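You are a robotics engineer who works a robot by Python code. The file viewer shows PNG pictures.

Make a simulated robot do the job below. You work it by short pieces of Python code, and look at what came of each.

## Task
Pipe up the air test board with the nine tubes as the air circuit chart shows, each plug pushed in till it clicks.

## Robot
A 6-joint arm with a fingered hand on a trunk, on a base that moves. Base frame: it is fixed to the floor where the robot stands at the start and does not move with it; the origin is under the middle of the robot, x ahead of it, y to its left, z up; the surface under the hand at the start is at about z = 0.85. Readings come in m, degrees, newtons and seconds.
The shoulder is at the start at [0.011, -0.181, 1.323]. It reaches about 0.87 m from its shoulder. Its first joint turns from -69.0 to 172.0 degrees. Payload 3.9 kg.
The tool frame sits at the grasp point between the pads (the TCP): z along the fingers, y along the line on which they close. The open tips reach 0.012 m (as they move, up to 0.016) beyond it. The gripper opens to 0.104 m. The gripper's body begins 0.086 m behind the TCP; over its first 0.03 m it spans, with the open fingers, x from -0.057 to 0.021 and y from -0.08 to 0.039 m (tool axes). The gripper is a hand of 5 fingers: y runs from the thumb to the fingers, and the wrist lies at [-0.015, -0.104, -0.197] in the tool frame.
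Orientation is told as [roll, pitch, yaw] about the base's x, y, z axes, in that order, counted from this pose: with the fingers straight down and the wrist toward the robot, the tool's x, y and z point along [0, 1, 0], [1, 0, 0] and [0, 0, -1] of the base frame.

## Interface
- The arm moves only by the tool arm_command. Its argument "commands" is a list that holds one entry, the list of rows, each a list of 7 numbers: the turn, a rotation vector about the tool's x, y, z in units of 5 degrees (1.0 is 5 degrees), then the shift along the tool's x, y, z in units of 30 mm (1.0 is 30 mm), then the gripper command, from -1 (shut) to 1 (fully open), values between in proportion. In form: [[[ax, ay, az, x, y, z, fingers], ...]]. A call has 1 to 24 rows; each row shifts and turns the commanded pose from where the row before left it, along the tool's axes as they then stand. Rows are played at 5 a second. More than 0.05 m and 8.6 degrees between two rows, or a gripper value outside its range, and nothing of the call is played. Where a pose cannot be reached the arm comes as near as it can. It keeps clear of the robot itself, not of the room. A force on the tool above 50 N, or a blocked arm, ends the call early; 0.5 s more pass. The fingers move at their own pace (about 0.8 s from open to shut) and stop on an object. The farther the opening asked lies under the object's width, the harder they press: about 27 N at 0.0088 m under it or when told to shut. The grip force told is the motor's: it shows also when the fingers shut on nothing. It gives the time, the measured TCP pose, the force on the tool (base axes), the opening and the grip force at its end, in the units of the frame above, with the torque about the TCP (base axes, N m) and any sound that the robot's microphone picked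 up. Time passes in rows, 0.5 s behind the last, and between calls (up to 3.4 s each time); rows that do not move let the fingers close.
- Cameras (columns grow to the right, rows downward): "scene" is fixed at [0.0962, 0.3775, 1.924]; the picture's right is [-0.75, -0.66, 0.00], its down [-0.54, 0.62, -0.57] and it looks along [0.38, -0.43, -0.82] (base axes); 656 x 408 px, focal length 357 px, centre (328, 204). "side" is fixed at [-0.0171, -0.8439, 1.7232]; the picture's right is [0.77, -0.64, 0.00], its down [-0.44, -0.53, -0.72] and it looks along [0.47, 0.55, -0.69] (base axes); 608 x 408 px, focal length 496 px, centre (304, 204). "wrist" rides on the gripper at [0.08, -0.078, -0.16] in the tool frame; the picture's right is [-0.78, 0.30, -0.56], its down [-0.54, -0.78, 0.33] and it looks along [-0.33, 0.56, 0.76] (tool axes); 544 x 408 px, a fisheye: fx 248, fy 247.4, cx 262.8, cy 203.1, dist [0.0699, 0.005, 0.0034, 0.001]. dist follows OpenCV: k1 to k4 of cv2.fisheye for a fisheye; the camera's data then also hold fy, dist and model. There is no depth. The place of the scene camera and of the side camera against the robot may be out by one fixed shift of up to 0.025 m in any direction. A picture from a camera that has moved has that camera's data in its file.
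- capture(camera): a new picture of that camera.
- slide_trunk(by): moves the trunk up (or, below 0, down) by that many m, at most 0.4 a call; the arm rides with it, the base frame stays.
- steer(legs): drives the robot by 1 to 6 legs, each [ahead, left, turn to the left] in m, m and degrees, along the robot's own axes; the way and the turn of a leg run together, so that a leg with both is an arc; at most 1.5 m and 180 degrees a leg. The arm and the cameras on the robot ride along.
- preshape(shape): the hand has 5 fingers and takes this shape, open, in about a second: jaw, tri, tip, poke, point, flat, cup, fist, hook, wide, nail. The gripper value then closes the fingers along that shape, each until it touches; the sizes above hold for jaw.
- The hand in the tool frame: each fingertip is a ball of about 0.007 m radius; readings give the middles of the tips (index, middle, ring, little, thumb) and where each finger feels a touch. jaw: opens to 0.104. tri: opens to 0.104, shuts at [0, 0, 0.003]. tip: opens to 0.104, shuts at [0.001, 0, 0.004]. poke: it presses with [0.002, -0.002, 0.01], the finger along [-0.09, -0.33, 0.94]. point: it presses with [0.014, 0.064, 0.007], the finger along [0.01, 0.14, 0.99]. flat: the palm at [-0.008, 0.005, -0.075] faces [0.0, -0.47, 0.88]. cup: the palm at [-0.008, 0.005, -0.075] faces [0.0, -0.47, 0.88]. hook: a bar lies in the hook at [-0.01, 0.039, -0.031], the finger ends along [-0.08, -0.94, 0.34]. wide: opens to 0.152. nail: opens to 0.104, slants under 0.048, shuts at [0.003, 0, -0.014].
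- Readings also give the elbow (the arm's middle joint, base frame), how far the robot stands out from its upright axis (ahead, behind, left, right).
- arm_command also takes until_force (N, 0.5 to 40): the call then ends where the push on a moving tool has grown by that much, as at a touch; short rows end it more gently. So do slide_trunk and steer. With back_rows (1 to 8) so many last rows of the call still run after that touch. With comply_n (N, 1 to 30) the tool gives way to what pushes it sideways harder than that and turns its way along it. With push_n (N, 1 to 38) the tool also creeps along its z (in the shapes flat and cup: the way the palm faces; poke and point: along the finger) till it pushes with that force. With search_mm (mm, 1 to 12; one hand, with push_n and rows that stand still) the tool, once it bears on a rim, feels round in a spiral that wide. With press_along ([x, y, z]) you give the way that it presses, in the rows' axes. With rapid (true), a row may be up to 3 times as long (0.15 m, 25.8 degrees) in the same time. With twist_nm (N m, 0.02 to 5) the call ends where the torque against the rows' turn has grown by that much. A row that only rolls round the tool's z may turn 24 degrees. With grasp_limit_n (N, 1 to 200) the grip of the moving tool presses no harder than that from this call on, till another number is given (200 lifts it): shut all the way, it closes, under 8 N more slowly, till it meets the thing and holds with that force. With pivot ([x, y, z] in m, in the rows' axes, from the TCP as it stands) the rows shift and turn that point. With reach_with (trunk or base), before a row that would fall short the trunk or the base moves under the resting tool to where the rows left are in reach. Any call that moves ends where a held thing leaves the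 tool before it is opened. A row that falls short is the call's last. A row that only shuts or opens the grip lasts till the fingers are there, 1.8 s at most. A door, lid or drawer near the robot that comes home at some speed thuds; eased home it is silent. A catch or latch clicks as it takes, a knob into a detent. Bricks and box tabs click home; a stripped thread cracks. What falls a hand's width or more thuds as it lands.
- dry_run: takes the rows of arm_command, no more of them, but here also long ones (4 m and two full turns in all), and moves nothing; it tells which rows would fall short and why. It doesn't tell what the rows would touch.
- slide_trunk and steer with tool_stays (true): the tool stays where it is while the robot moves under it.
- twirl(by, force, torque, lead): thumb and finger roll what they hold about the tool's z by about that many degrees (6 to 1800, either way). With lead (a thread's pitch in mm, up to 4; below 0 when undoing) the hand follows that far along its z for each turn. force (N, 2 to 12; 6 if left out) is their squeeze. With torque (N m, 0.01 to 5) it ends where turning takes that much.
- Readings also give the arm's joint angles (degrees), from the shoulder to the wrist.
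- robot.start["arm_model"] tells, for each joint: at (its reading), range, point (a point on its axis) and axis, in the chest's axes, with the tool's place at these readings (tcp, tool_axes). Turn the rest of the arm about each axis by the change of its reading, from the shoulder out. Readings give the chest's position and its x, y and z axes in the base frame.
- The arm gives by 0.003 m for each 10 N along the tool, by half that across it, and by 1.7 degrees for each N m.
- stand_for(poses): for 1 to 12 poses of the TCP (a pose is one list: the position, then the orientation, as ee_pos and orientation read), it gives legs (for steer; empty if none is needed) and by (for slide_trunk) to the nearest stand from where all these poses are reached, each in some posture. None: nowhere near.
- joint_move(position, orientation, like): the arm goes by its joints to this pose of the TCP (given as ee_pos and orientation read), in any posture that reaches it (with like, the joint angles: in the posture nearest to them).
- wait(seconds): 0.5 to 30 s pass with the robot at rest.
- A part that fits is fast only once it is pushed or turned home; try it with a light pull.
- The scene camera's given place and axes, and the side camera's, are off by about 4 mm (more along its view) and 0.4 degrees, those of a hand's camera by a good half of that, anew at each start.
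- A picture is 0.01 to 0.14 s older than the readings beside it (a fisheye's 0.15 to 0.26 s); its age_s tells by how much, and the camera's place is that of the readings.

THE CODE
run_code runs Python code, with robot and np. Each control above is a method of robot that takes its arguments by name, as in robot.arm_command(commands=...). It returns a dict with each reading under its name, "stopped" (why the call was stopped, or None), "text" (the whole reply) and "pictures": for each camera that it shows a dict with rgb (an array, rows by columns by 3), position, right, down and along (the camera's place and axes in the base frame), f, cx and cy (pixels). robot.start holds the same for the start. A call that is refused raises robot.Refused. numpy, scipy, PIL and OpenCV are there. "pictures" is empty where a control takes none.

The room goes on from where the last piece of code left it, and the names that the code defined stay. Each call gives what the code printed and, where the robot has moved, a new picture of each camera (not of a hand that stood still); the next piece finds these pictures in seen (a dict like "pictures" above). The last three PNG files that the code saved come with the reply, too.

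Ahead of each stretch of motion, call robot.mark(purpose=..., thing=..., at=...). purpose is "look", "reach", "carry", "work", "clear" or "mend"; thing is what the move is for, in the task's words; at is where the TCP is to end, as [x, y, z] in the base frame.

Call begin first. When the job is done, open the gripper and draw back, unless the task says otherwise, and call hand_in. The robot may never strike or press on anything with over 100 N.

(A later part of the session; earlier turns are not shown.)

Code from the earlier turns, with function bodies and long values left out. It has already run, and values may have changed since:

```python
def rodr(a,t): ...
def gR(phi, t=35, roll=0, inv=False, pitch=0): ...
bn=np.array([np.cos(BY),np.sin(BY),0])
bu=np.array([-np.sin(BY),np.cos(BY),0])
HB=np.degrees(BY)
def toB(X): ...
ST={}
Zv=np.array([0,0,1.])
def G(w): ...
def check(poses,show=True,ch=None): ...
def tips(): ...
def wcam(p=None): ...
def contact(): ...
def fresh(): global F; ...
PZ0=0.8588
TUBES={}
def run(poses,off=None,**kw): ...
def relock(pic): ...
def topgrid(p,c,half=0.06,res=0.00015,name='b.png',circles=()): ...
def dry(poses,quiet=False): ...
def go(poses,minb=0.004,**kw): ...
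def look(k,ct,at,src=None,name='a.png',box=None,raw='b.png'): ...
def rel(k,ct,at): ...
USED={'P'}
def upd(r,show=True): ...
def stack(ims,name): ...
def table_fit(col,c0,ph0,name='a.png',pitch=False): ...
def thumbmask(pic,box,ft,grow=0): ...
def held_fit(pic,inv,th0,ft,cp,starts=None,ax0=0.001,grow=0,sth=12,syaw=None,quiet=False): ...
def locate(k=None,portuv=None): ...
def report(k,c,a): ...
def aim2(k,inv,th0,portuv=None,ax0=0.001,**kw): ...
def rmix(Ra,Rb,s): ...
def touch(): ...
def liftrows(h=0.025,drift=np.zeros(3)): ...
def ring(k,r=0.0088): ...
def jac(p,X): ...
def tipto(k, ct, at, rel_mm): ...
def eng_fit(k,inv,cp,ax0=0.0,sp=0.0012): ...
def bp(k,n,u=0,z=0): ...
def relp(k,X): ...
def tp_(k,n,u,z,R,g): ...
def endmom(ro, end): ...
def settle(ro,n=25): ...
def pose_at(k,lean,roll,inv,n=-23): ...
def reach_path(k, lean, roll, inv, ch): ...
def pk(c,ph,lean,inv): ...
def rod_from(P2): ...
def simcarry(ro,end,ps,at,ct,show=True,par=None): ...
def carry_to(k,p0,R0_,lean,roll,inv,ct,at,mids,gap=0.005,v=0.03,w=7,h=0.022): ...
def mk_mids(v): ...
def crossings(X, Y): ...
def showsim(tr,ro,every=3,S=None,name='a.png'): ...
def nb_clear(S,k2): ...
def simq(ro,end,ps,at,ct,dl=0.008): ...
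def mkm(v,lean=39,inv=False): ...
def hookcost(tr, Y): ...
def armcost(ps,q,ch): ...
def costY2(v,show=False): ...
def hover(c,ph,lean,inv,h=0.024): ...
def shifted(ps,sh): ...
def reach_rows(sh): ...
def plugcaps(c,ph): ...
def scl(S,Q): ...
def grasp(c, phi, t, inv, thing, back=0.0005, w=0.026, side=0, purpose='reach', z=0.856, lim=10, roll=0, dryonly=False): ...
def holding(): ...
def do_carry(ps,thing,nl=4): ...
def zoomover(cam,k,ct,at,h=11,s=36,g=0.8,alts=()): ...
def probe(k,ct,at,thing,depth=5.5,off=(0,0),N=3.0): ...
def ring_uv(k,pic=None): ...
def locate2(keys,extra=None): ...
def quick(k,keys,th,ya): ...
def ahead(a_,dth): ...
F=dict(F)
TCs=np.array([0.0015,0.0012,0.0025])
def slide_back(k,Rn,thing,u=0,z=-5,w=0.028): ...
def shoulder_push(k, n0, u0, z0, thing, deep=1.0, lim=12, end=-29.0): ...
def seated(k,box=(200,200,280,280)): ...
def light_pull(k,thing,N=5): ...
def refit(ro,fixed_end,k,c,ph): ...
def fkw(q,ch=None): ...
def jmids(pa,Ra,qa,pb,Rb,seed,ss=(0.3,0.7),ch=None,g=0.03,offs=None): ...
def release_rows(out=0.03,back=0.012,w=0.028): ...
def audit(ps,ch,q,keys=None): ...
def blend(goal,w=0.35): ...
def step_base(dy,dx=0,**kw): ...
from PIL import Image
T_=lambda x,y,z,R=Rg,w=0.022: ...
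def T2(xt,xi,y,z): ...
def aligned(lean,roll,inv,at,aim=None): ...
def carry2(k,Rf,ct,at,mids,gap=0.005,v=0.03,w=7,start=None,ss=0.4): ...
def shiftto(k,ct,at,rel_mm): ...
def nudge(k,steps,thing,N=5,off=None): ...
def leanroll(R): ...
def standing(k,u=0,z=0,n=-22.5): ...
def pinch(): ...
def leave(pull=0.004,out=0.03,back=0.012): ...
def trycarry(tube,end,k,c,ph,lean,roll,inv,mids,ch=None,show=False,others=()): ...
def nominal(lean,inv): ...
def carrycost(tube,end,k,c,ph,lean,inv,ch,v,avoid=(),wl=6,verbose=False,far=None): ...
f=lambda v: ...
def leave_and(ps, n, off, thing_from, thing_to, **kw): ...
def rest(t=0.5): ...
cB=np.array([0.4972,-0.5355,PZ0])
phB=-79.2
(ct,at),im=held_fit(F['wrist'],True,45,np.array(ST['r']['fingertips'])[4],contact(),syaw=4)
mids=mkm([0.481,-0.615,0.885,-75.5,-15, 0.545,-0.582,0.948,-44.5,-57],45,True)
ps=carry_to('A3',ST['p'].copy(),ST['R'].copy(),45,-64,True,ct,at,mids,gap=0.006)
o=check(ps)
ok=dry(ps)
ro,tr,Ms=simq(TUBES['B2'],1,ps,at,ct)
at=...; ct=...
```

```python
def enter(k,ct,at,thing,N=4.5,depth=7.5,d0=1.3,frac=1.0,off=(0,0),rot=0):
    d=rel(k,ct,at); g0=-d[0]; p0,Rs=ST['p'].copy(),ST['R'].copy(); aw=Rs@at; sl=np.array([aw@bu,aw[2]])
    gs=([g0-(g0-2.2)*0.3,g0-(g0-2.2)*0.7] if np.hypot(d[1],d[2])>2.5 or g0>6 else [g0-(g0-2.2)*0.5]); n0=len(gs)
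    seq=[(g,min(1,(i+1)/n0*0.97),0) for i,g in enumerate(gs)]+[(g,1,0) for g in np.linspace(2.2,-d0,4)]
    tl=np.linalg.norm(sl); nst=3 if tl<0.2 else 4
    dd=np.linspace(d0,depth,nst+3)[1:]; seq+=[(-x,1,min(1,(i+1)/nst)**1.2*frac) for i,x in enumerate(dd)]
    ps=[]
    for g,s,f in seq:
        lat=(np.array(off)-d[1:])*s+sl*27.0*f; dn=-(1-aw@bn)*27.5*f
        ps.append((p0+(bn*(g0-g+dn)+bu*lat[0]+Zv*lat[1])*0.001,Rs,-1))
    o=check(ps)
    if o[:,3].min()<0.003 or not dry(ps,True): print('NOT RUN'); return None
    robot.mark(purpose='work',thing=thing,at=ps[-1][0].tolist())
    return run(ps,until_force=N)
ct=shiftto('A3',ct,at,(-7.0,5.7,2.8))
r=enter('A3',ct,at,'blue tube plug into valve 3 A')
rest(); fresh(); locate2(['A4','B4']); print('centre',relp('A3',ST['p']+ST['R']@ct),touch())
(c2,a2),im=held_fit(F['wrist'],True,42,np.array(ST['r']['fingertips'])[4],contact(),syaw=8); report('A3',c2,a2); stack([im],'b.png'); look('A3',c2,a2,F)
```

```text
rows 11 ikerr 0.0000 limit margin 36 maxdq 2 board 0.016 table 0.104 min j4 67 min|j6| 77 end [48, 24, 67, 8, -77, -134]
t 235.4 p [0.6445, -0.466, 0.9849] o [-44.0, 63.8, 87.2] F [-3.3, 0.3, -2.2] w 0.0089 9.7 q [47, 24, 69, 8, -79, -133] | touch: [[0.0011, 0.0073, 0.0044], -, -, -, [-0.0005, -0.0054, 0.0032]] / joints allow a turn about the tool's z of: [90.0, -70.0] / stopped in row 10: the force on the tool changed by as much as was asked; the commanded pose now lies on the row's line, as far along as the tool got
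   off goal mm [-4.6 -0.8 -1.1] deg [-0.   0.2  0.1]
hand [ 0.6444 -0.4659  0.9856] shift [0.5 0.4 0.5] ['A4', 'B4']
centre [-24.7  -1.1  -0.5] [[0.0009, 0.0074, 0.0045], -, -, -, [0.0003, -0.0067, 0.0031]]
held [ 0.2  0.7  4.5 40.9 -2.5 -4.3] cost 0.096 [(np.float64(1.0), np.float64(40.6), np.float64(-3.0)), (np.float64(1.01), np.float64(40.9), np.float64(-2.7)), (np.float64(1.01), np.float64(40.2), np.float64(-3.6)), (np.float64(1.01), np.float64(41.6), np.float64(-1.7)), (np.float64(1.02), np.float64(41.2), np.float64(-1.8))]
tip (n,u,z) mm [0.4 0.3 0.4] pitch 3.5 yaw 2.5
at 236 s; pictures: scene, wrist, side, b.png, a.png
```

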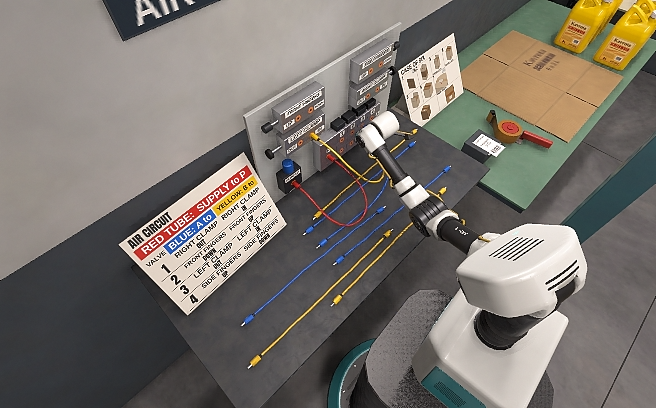

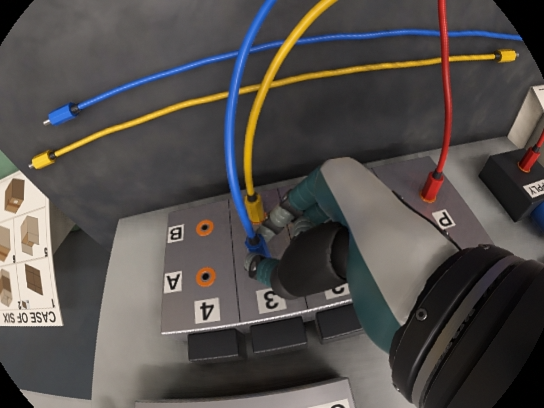

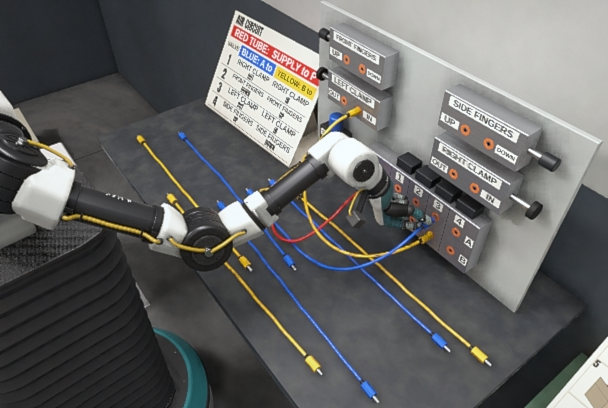

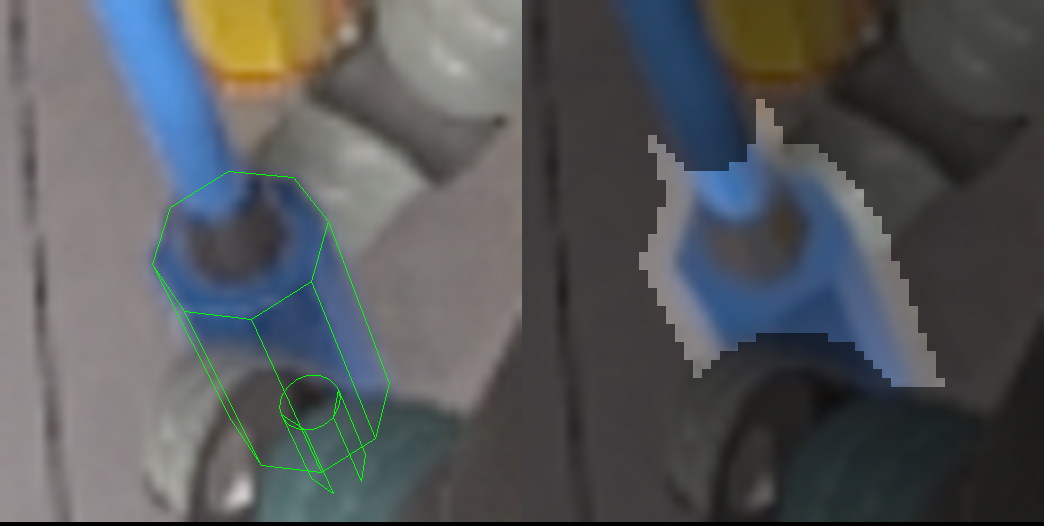

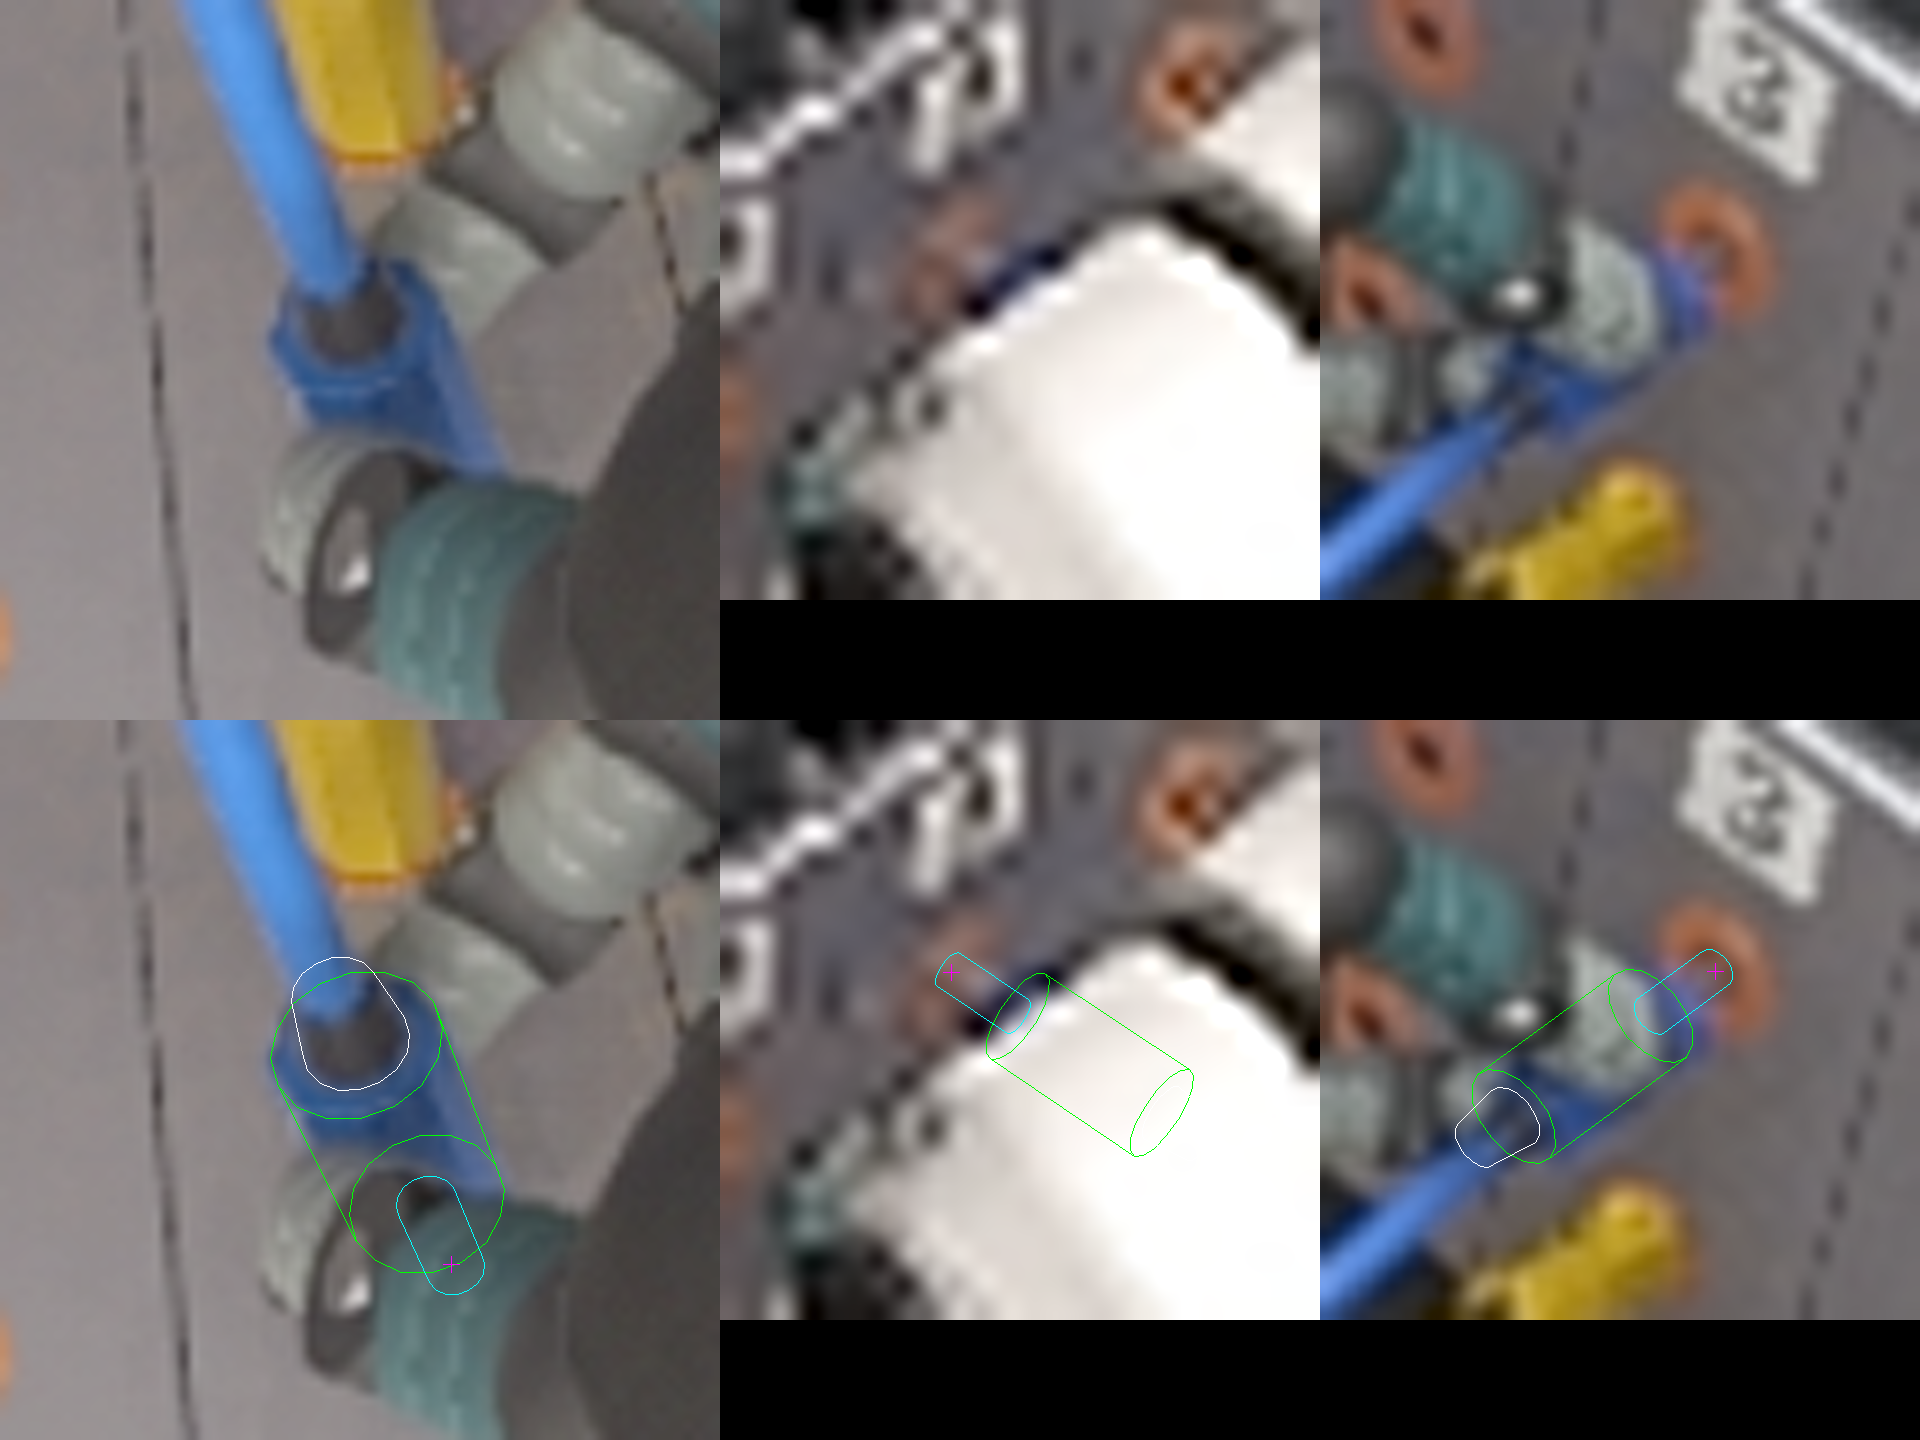

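```python
print(ST['r']['text'].split('\n')[:7]); Fw=np.array(ST['r']['wrist_force']); print(Fw@bn,Fw@bu,Fw[2])
Image.fromarray(zoomover('side','A3',c2,a2,h=13,s=34)).save('c.png')
```

```text
['clock: 235.9', 'ee_pos: [0.6444, -0.4661, 0.9851]', 'orientation: [-44.0, 63.8, 87.2]', 'wrist_force: [-1.6, 0.7, -2.5]', 'mean force: [-2.18, 0.38, -2.03]', 'moment: [0.02, 0.0, 0.0]', 'grip_width: 0.0089']
-1.64155237255551 0.5960753376523614 -2.5
at 236 s; pictures: c.png
```

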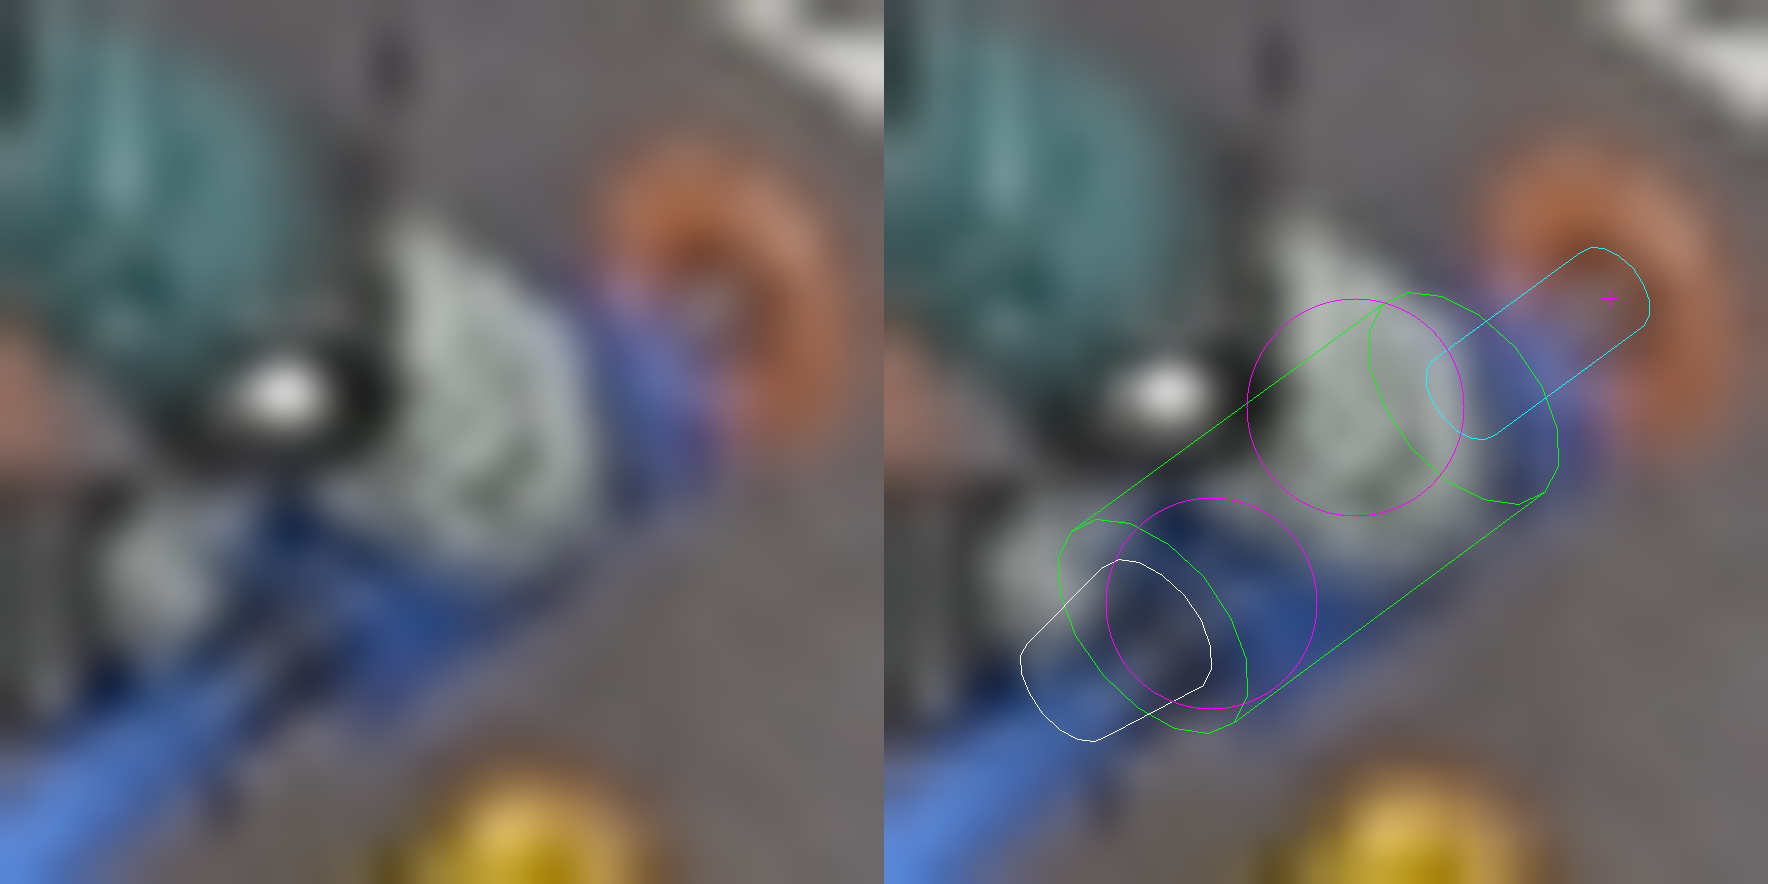

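```python
def turn_in(k,c_t,Rn,steps,thing,N=5,off=None):
    # steps: (n,u,z,share of the turn); the hand turns about the point c_t (tool axes)
    pA,RA=ST['p'].copy(),ST['R'].copy(); cA=pA+RA@c_t; ps=[]
    for s in steps:
        R_=rmix(RA,Rn,s[3]); ps.append((cA+(bn*s[0]+bu*s[1]+Zv*s[2])*0.001-R_@c_t,R_,-1))
    o=check(ps)
    if o[:,3].min()<0.003 or not dry(ps,True): print('NOT RUN'); return None
    robot.mark(purpose='work',thing=thing,at=ps[-1][0].tolist())
    r=run(ps,until_force=N,off=off); print('moved',((toB(ST['p']+ST['R']@c_t)-toB(cA))[0]*1000).round(1)); return r
def alignR(R,at,s=1):
    a=R@at; ax=np.cross(a,bn); n_=np.linalg.norm(ax); return rodr(ax/n_,s*np.arctan2(n_,a@bn))@R
Rn=alignR(ST['R'],at); cA=c2.copy()
r=turn_in('A3',c2,Rn,[(0.5,0.2,0,0.35),(1.3,0.5,0,0.7),(2.6,0.7,0.1,1),(4,0.8,0.2,1),(5.3,0.8,0.2,1),(6.6,0.8,0.2,1)],'blue tube plug into valve 3 A',N=5)
r=rest(); print(r['mean force']); fresh(); locate2(['A4','B4']); print('centre',relp('A3',ST['p']+ST['R']@cA),touch())
(c2,a2),im=held_fit(F['wrist'],True,40,np.array(ST['r']['fingertips'])[4],contact(),syaw=8); report('A3',c2,a2); stack([im],'b.png')
Image.fromarray(zoomover('side','A3',c2,a2,h=13,s=34)).save('c.png')
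```

```text
rows 6 ikerr 0.0000 limit margin 33 maxdq 4 board 0.007 table 0.108 min j4 56 min|j6| 80 end [56, 21, 56, 1, -81, -133]
t 237.6 p [0.6462, -0.4643, 0.9863] o [-30.8, 63.4, 94.5] F [-1.3, -0.2, -0.2] w 0.0073 10.3 q [54, 21, 59, 1, -82, -132] | touch: [[0.0029, 0.0083, 0.0043], -, -, -, [0.0009, -0.0074, 0.004]] / joints allow a turn about the tool's z of: [90.0, -90.0] / stopped in row 6: the force on the tool changed by as much as was asked; the commanded pose now lies on the row's line, as far along as the tool got
   off goal mm [-5.3  1.1  0.2] deg [-0.2 -0.4  0.1]
moved [1.3 1.5 0.4]
[-1.96, 0.31, -0.07]
hand [ 0.6472 -0.465   0.9867] shift [1.2 0.4 0.8] ['A4', 'B4']
centre [-24.8  -0.   -0.5] [[0.0004, 0.0073, 0.0039], -, -, -, [-0.0005, -0.0069, 0.0029]]
held [ 0.3 -0.2  4.4 35.9 -5.3 -5.7] cost 0.123 [(np.float64(1.0), np.float64(35.5), np.float64(-5.1)), (np.float64(1.01), np.float64(35.5), np.float64(-6.0)), (np.float64(1.01), np.float64(36.1), np.float64(-4.9)), (np.float64(1.01), np.float64(36.4), np.float64(-5.0)), (np.float64(1.2), np.float64(34.4), np.float64(-3.7))]
tip (n,u,z) mm [2.6 0.2 1.5] pitch 2.4 yaw 1.2
at 238 s; pictures: scene, wrist, side, b.png, c.png
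```

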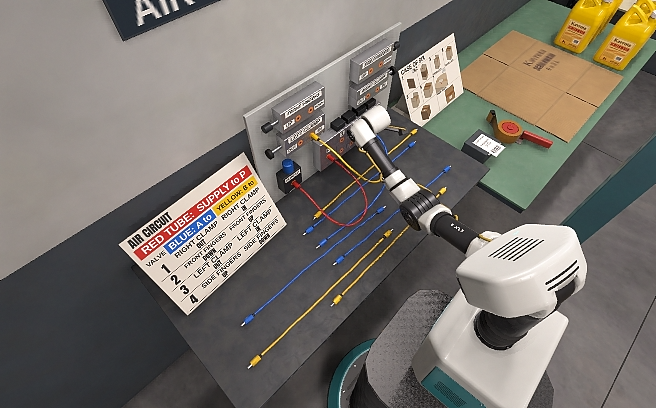

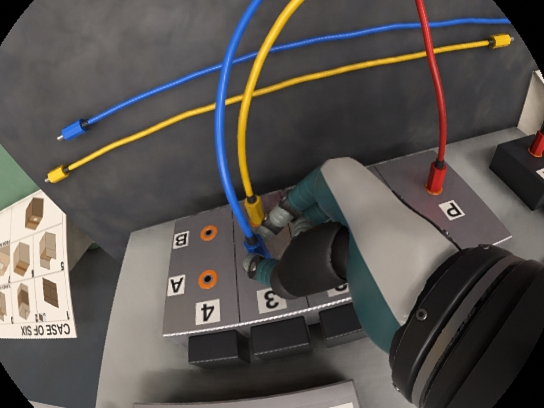

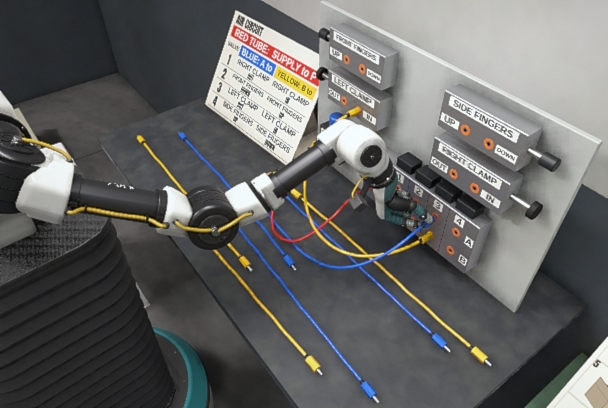

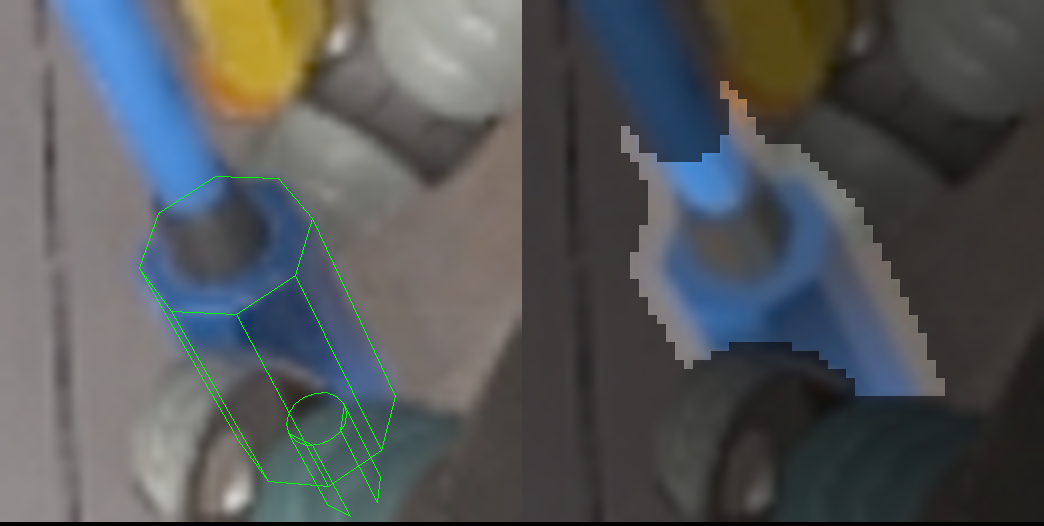

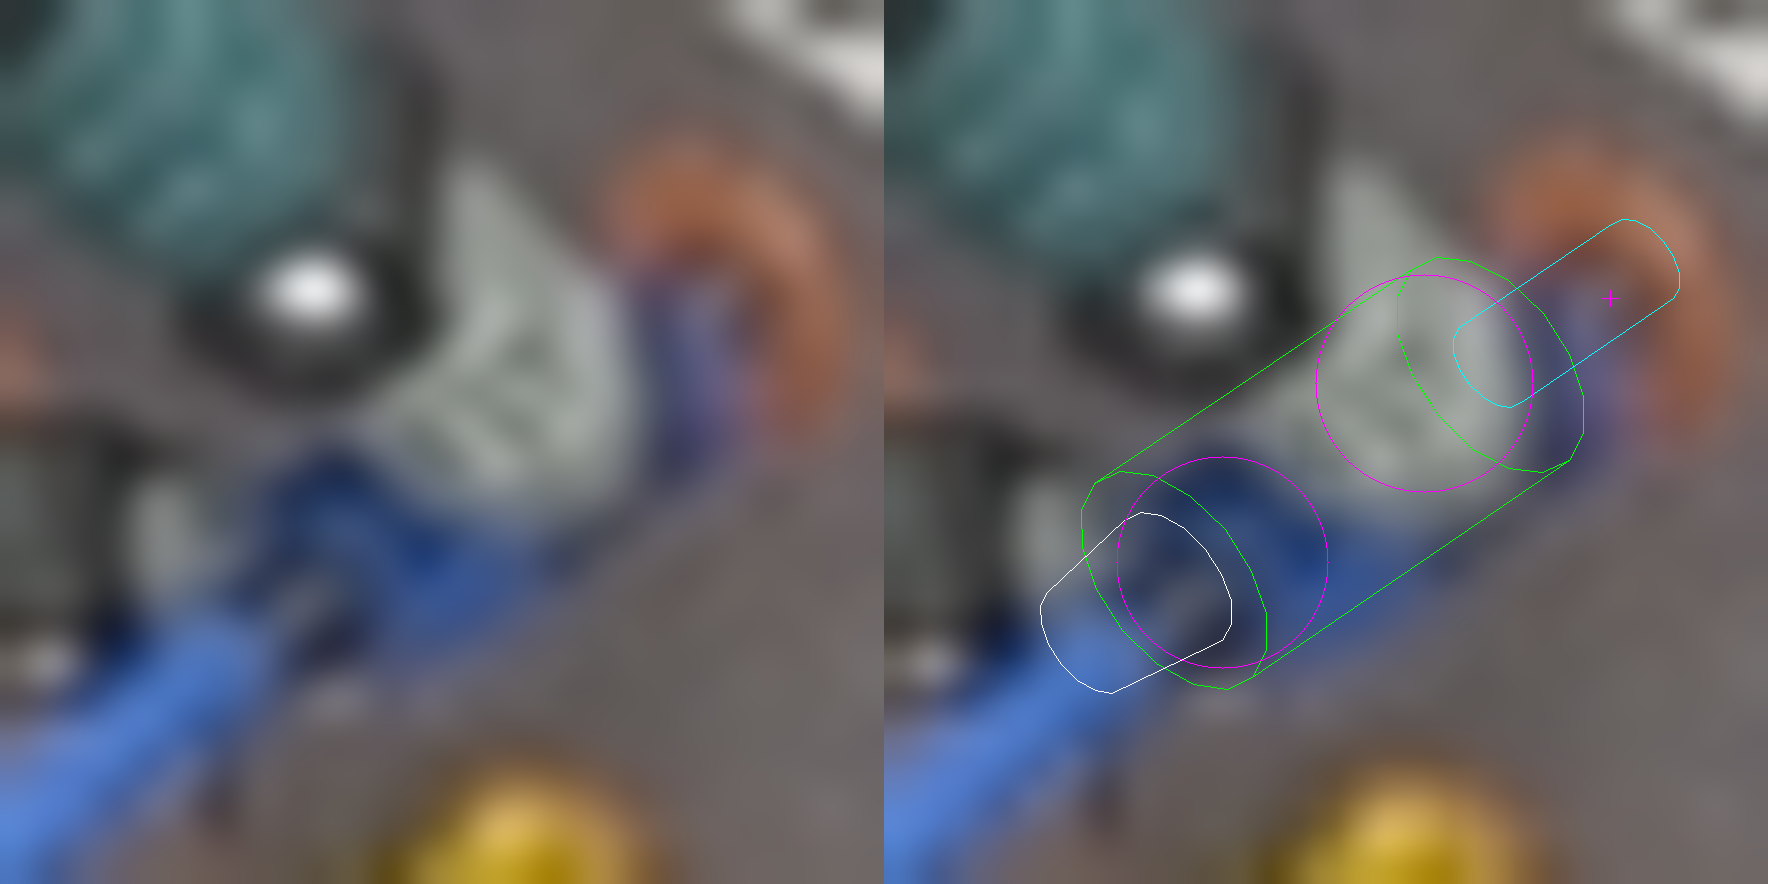

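```python
r=slide_back('A3',gR(HB,42,-60,True),'blue tube plug in valve 3 A',u=0.5,z=-4)
rest(); fresh(); locate2(['A4','B4'])
ct,at=standing('A3',0.3,-2.5); look('A3',ct,at,F)
Image.fromarray(zoomover('side','A3',ct,at,h=13,s=34)).save('c.png')
```

```text
rows 5 ikerr 0.0000 limit margin 33 maxdq 6 board 0.011 table 0.107 min j4 58 min|j6| 81 end [45, 26, 72, 11, -82, -129]
t 240.3 p [0.6253, -0.4643, 0.9833] o [-41.8, 60.0, 86.6] F [0.1, 0.3, 0.1] w 0.0301 0.1 q [45, 26, 73, 11, -83, -129] | joints allow a turn about the tool's z of: [90.0, -60.0]
   off goal mm [-2.6 -0.1  0. ] deg [0.  0.1 0.1]
hand [ 0.6268 -0.4649  0.9849] shift [0.9 0.4 1.4] ['A4', 'B4']
at 241 s; pictures: scene, wrist, side, a.png, c.png
```

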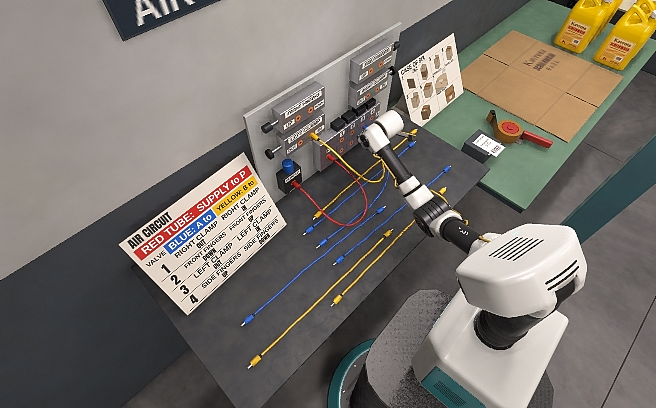

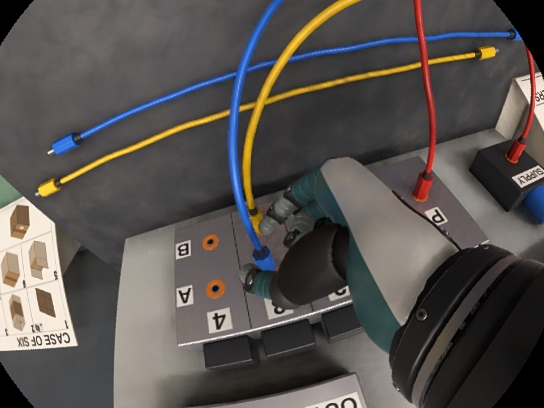

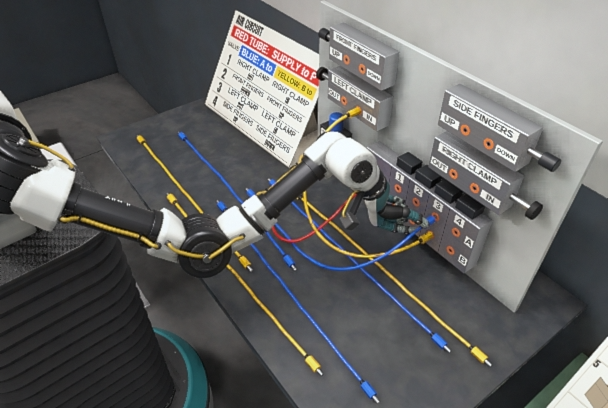

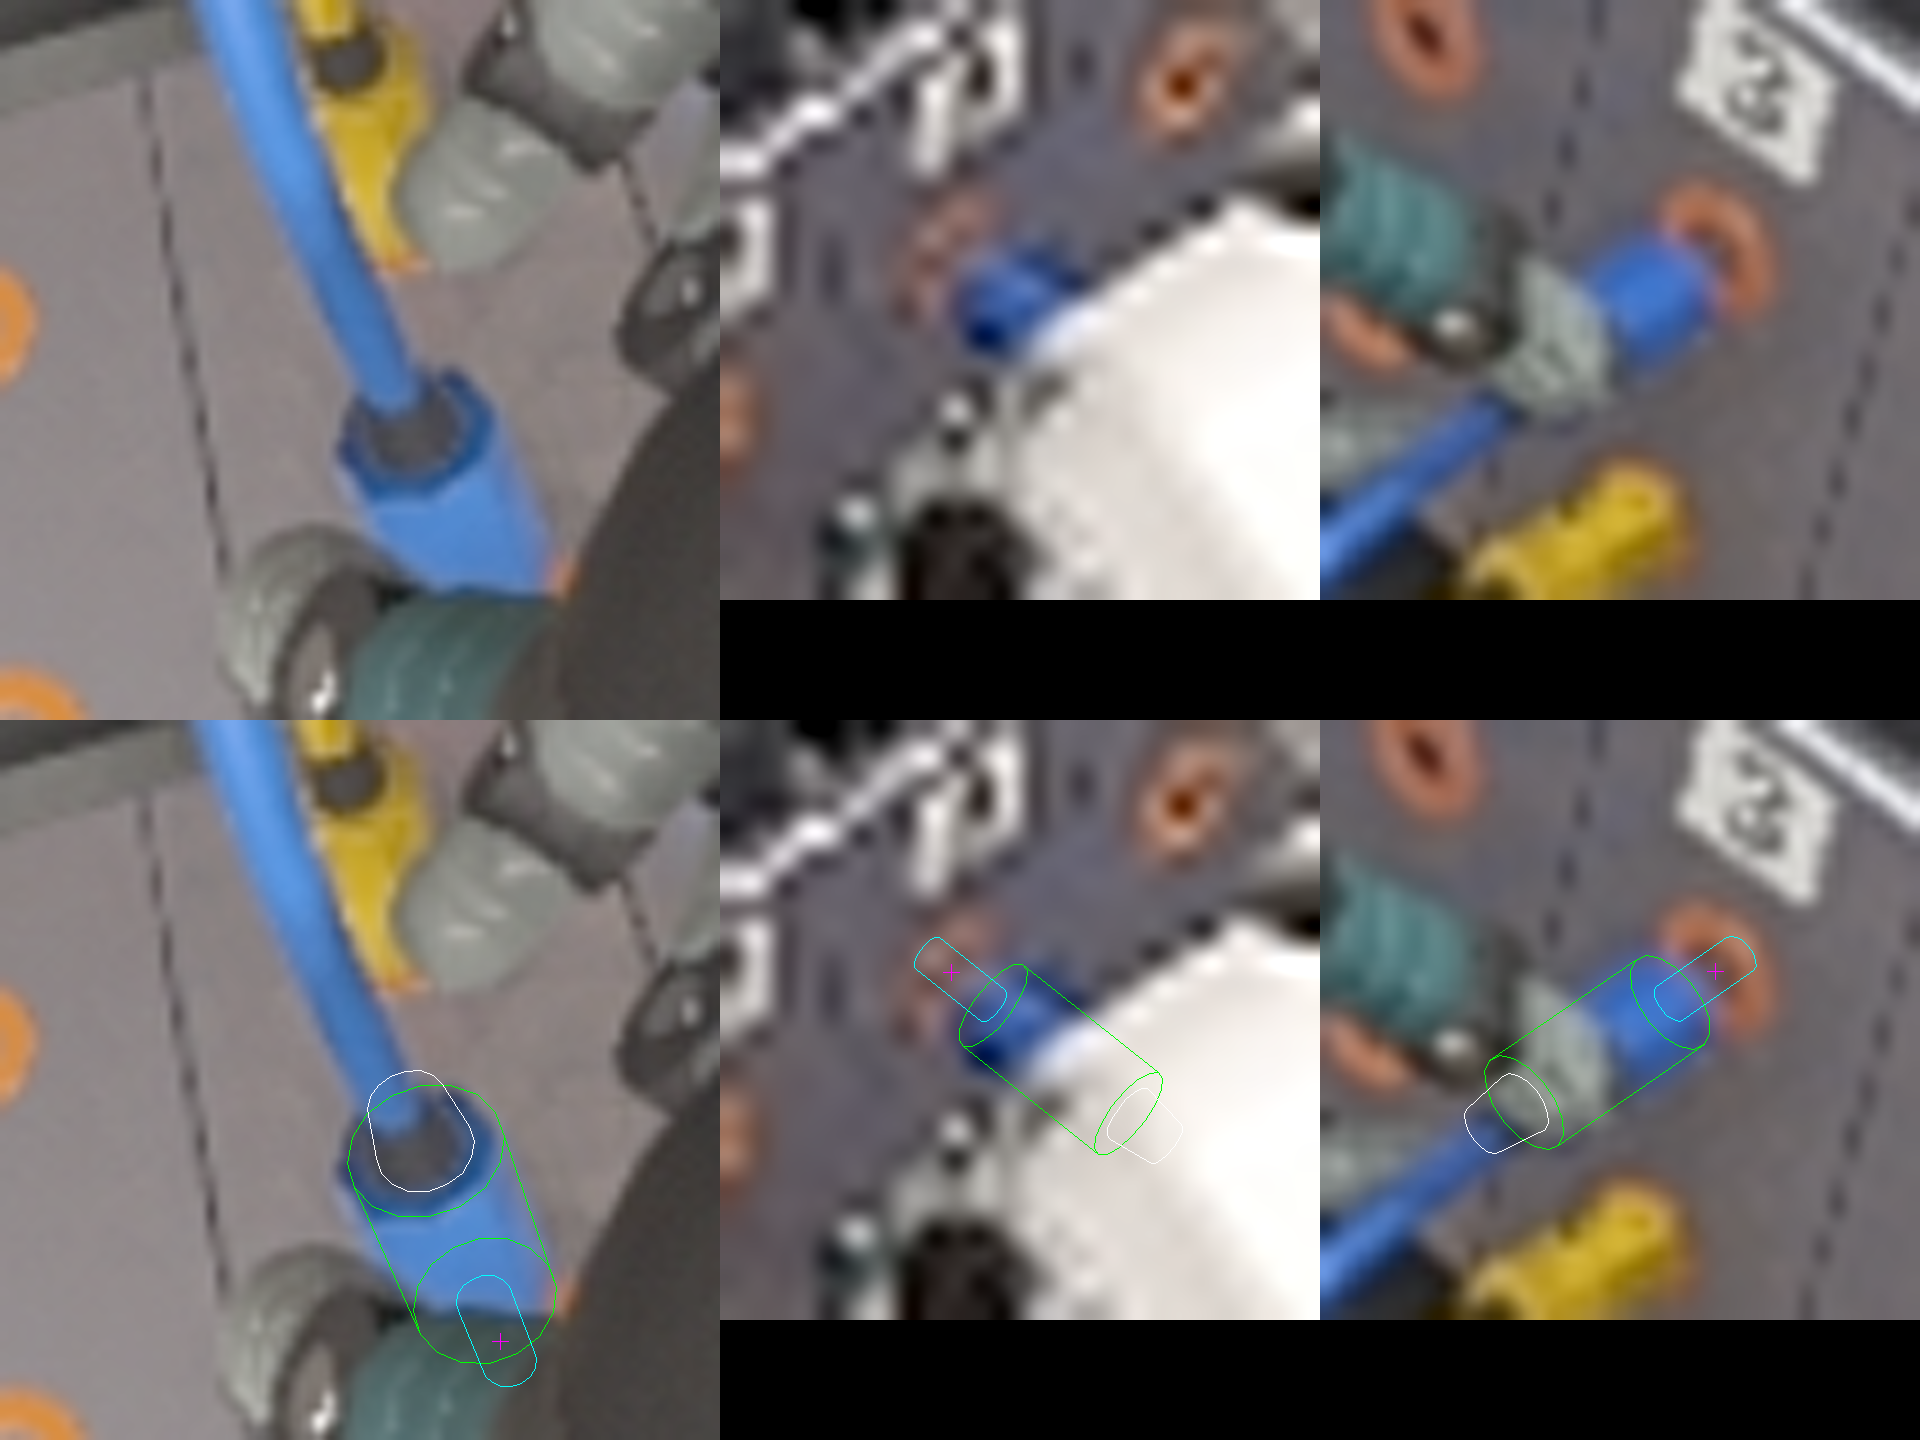

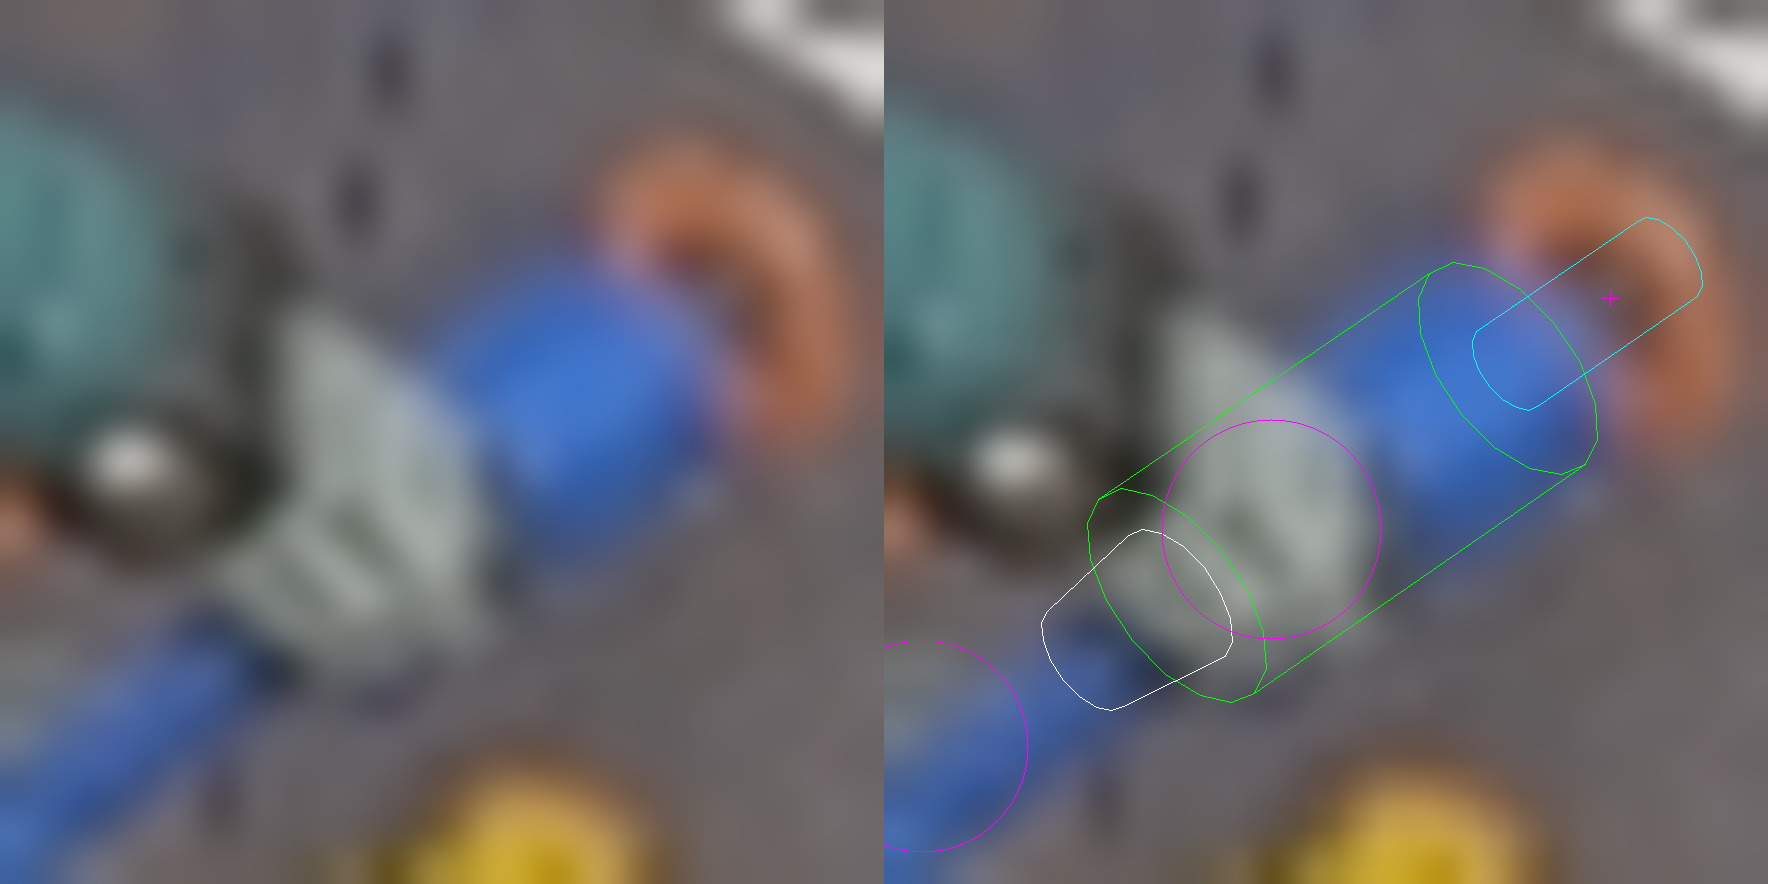

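```python
def neck(k,n0,u0,z0,thing,deep=1.0,lim=12):
    RA=ST['R'].copy(); dd=RA[:,2]-bn*(RA[:,2]@bn); dd=dd/np.linalg.norm(dd)*deep*0.001
    nk=n0-8.3; u1,z1=u0*nk/n0,z0*nk/n0; T=lambda n,s,g:(bp(k,n,u1*s,z1*s)+dd-RA@TCs,RA,g)
    ps=[((T(nk-0.8,1,0)[0]*0.6+ST['p']*0.4),RA,G(0.018)),T(nk,1,-1),T(nk,1,-1)]
    robot.mark(purpose='work',thing=thing,at=(bp(k,-34)-RA@TCs).tolist())
    r=go(ps,minb=0.002,grasp_limit_n=lim)
    if r: ST['p'],ST['R']=ps[-1][0].copy(),RA; print('tips',r['fingertips'][0],r['fingertips'][4],'pinch',relp(k,ST['p']+RA@pinch()),'touch',touch())
    return r
def press(k,thing,deep=1.0,end=-27.0,bias=(0,0)):
    RA=ST['R'].copy(); pc=pinch(); pc=np.array([TCs[0],pc[1]*0.8+0.0006,TCs[2]]); dd=RA[:,2]-bn*(RA[:,2]@bn); dd=dd/np.linalg.norm(dd)*deep*0.001
    n1,u1,z1=relp(k,ST['p']+RA@pc-dd); T=lambda n,s:(bp(k,n,u1*s+bias[0]*(1-s),z1*s+bias[1]*(1-s))+dd-RA@pc,RA,-1)
    ps=[T(n1+1.0,0.55),T(n1+2.8,0.1)]+[T(n,0) for n in np.linspace(n1+2.8,end,int(np.ceil((end-n1-2.8)/2.4))+1)[1:]]
    r=go(ps,minb=0.002,until_force=27)
    if r: print(r['fingertips'][0],r['fingertips'][4],'pinch',relp(k,ST['p']+RA@pinch()))
    return r
def pull(k,thing,N=5):
    Fw=np.array(ST['r']['wrist_force']); d=max(0,-Fw@bn)*0.68+N*0.7; lat=(Fw-bn*(Fw@bn))*0.0003; pA,RA=ST['p'].copy(),ST['R'].copy()
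    robot.mark(purpose='work',thing='light pull on '+thing,at=(pA-bn*0.003).tolist())
    r=run([(pA-bn*0.001*d*s_+lat*s_,RA,-1) for s_ in (0.4,0.75,1)]); print('pull N %.1f'%(np.array(r['wrist_force'])@bn),relp(k,ST['p']+RA@pinch())); return r
def seat(k,n0,u0,z0,thing,**kw):
    r=neck(k,n0,u0,z0,thing+' home')
    if not r or r['stopped']: return False
    f=r['fingertips']
    if not (0.0135<f[0][1]-f[4][1]<0.0215): print('odd pinch'); return False
    r=press(k,thing+' home',**kw)
    if r and 'snap' in r['text']: pull(k,thing); USED.add(k); return True
    return False
ok=seat('A3',-36.2,-0.3,-3.6,'blue tube plug in valve 3 A'); print(ok)
fresh(); locate2(['A4','B4']); ct,at=standing('A3',0,0,-13.9); look('A3',ct,at,F)
```

```text
rows 3 ikerr 0.0000 limit margin 33 maxdq 1 board 0.033 table 0.106 min j4 71 min|j6| 82 end [46, 26, 71, 11, -82, -130]
t 241.8 p [0.6275, -0.4674, 0.9803] o [-41.9, 60.1, 86.5] F [-0.2, 0.5, 0.1] w 0.0043 0.1 q [45, 26, 72, 11, -82, -130] | touch: [-, -, -, -, [-0.0018, -0.0039, 0.0044]] / joints allow a turn about the tool's z of: [90.0, -60.0]
   off goal mm [-1.8 -1.4 -2.1] deg [-0.1 -0.   0.1]
tips [0.0011, 0.0091, 0.004] [0.0001, -0.0107, 0.003] pinch [-43.2  -2.4  -3.3] touch [-, -, -, -, [-0.0018, -0.0039, 0.0044]]
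rows 9 ikerr 0.0000 limit margin 33 maxdq 1 board 0.015 table 0.108 min j4 65 min|j6| 80 end [50, 24, 65, 9, -80, -131]
t 243.9 p [0.6377, -0.4672, 0.984] o [-41.0, 60.1, 86.8] F [-15.8, 0.6, -0.4] w 0.0 10.8 q [49, 24, 66, 9, -81, -131] | touch: [[0.0003, 0.0032, 0.0024], -, -, -, [-0.0017, -0.0039, 0.0035]] / joints allow a turn about the tool's z of: [90.0, -70.0] / heard: snap
   off goal mm [-9.1 -1.  -1.7] deg [-0.1  0.4 -0.4]
[0.002, 0.0065, 0.0049] [0.0007, -0.0083, 0.004] pinch [-34.6  -4.1  -2.2]
t 244.8 p [0.6333, -0.4665, 0.9851] o [-42.1, 60.1, 86.5] F [3.0, -2.9, 0.3] w 0.0 12.5 q [46, 25, 71, 10, -82, -130] | touch: [[-0.002, 0.0031, 0.0042], -, -, -, [-0.002, -0.0035, 0.0045]] / joints allow a turn about the tool's z of: [90.0, -60.0]
   off goal mm [ 9.8 -0.1  1.2] deg [-0.  -0.5  0.7]
pull N 3.2 [-39.1  -3.7  -1.1]
True
hand [ 0.6353 -0.4654  0.9864] shift [1.3 1.2 1.1] ['A4', 'B4']
at 245 s; pictures: scene, wrist, side, a.png
```

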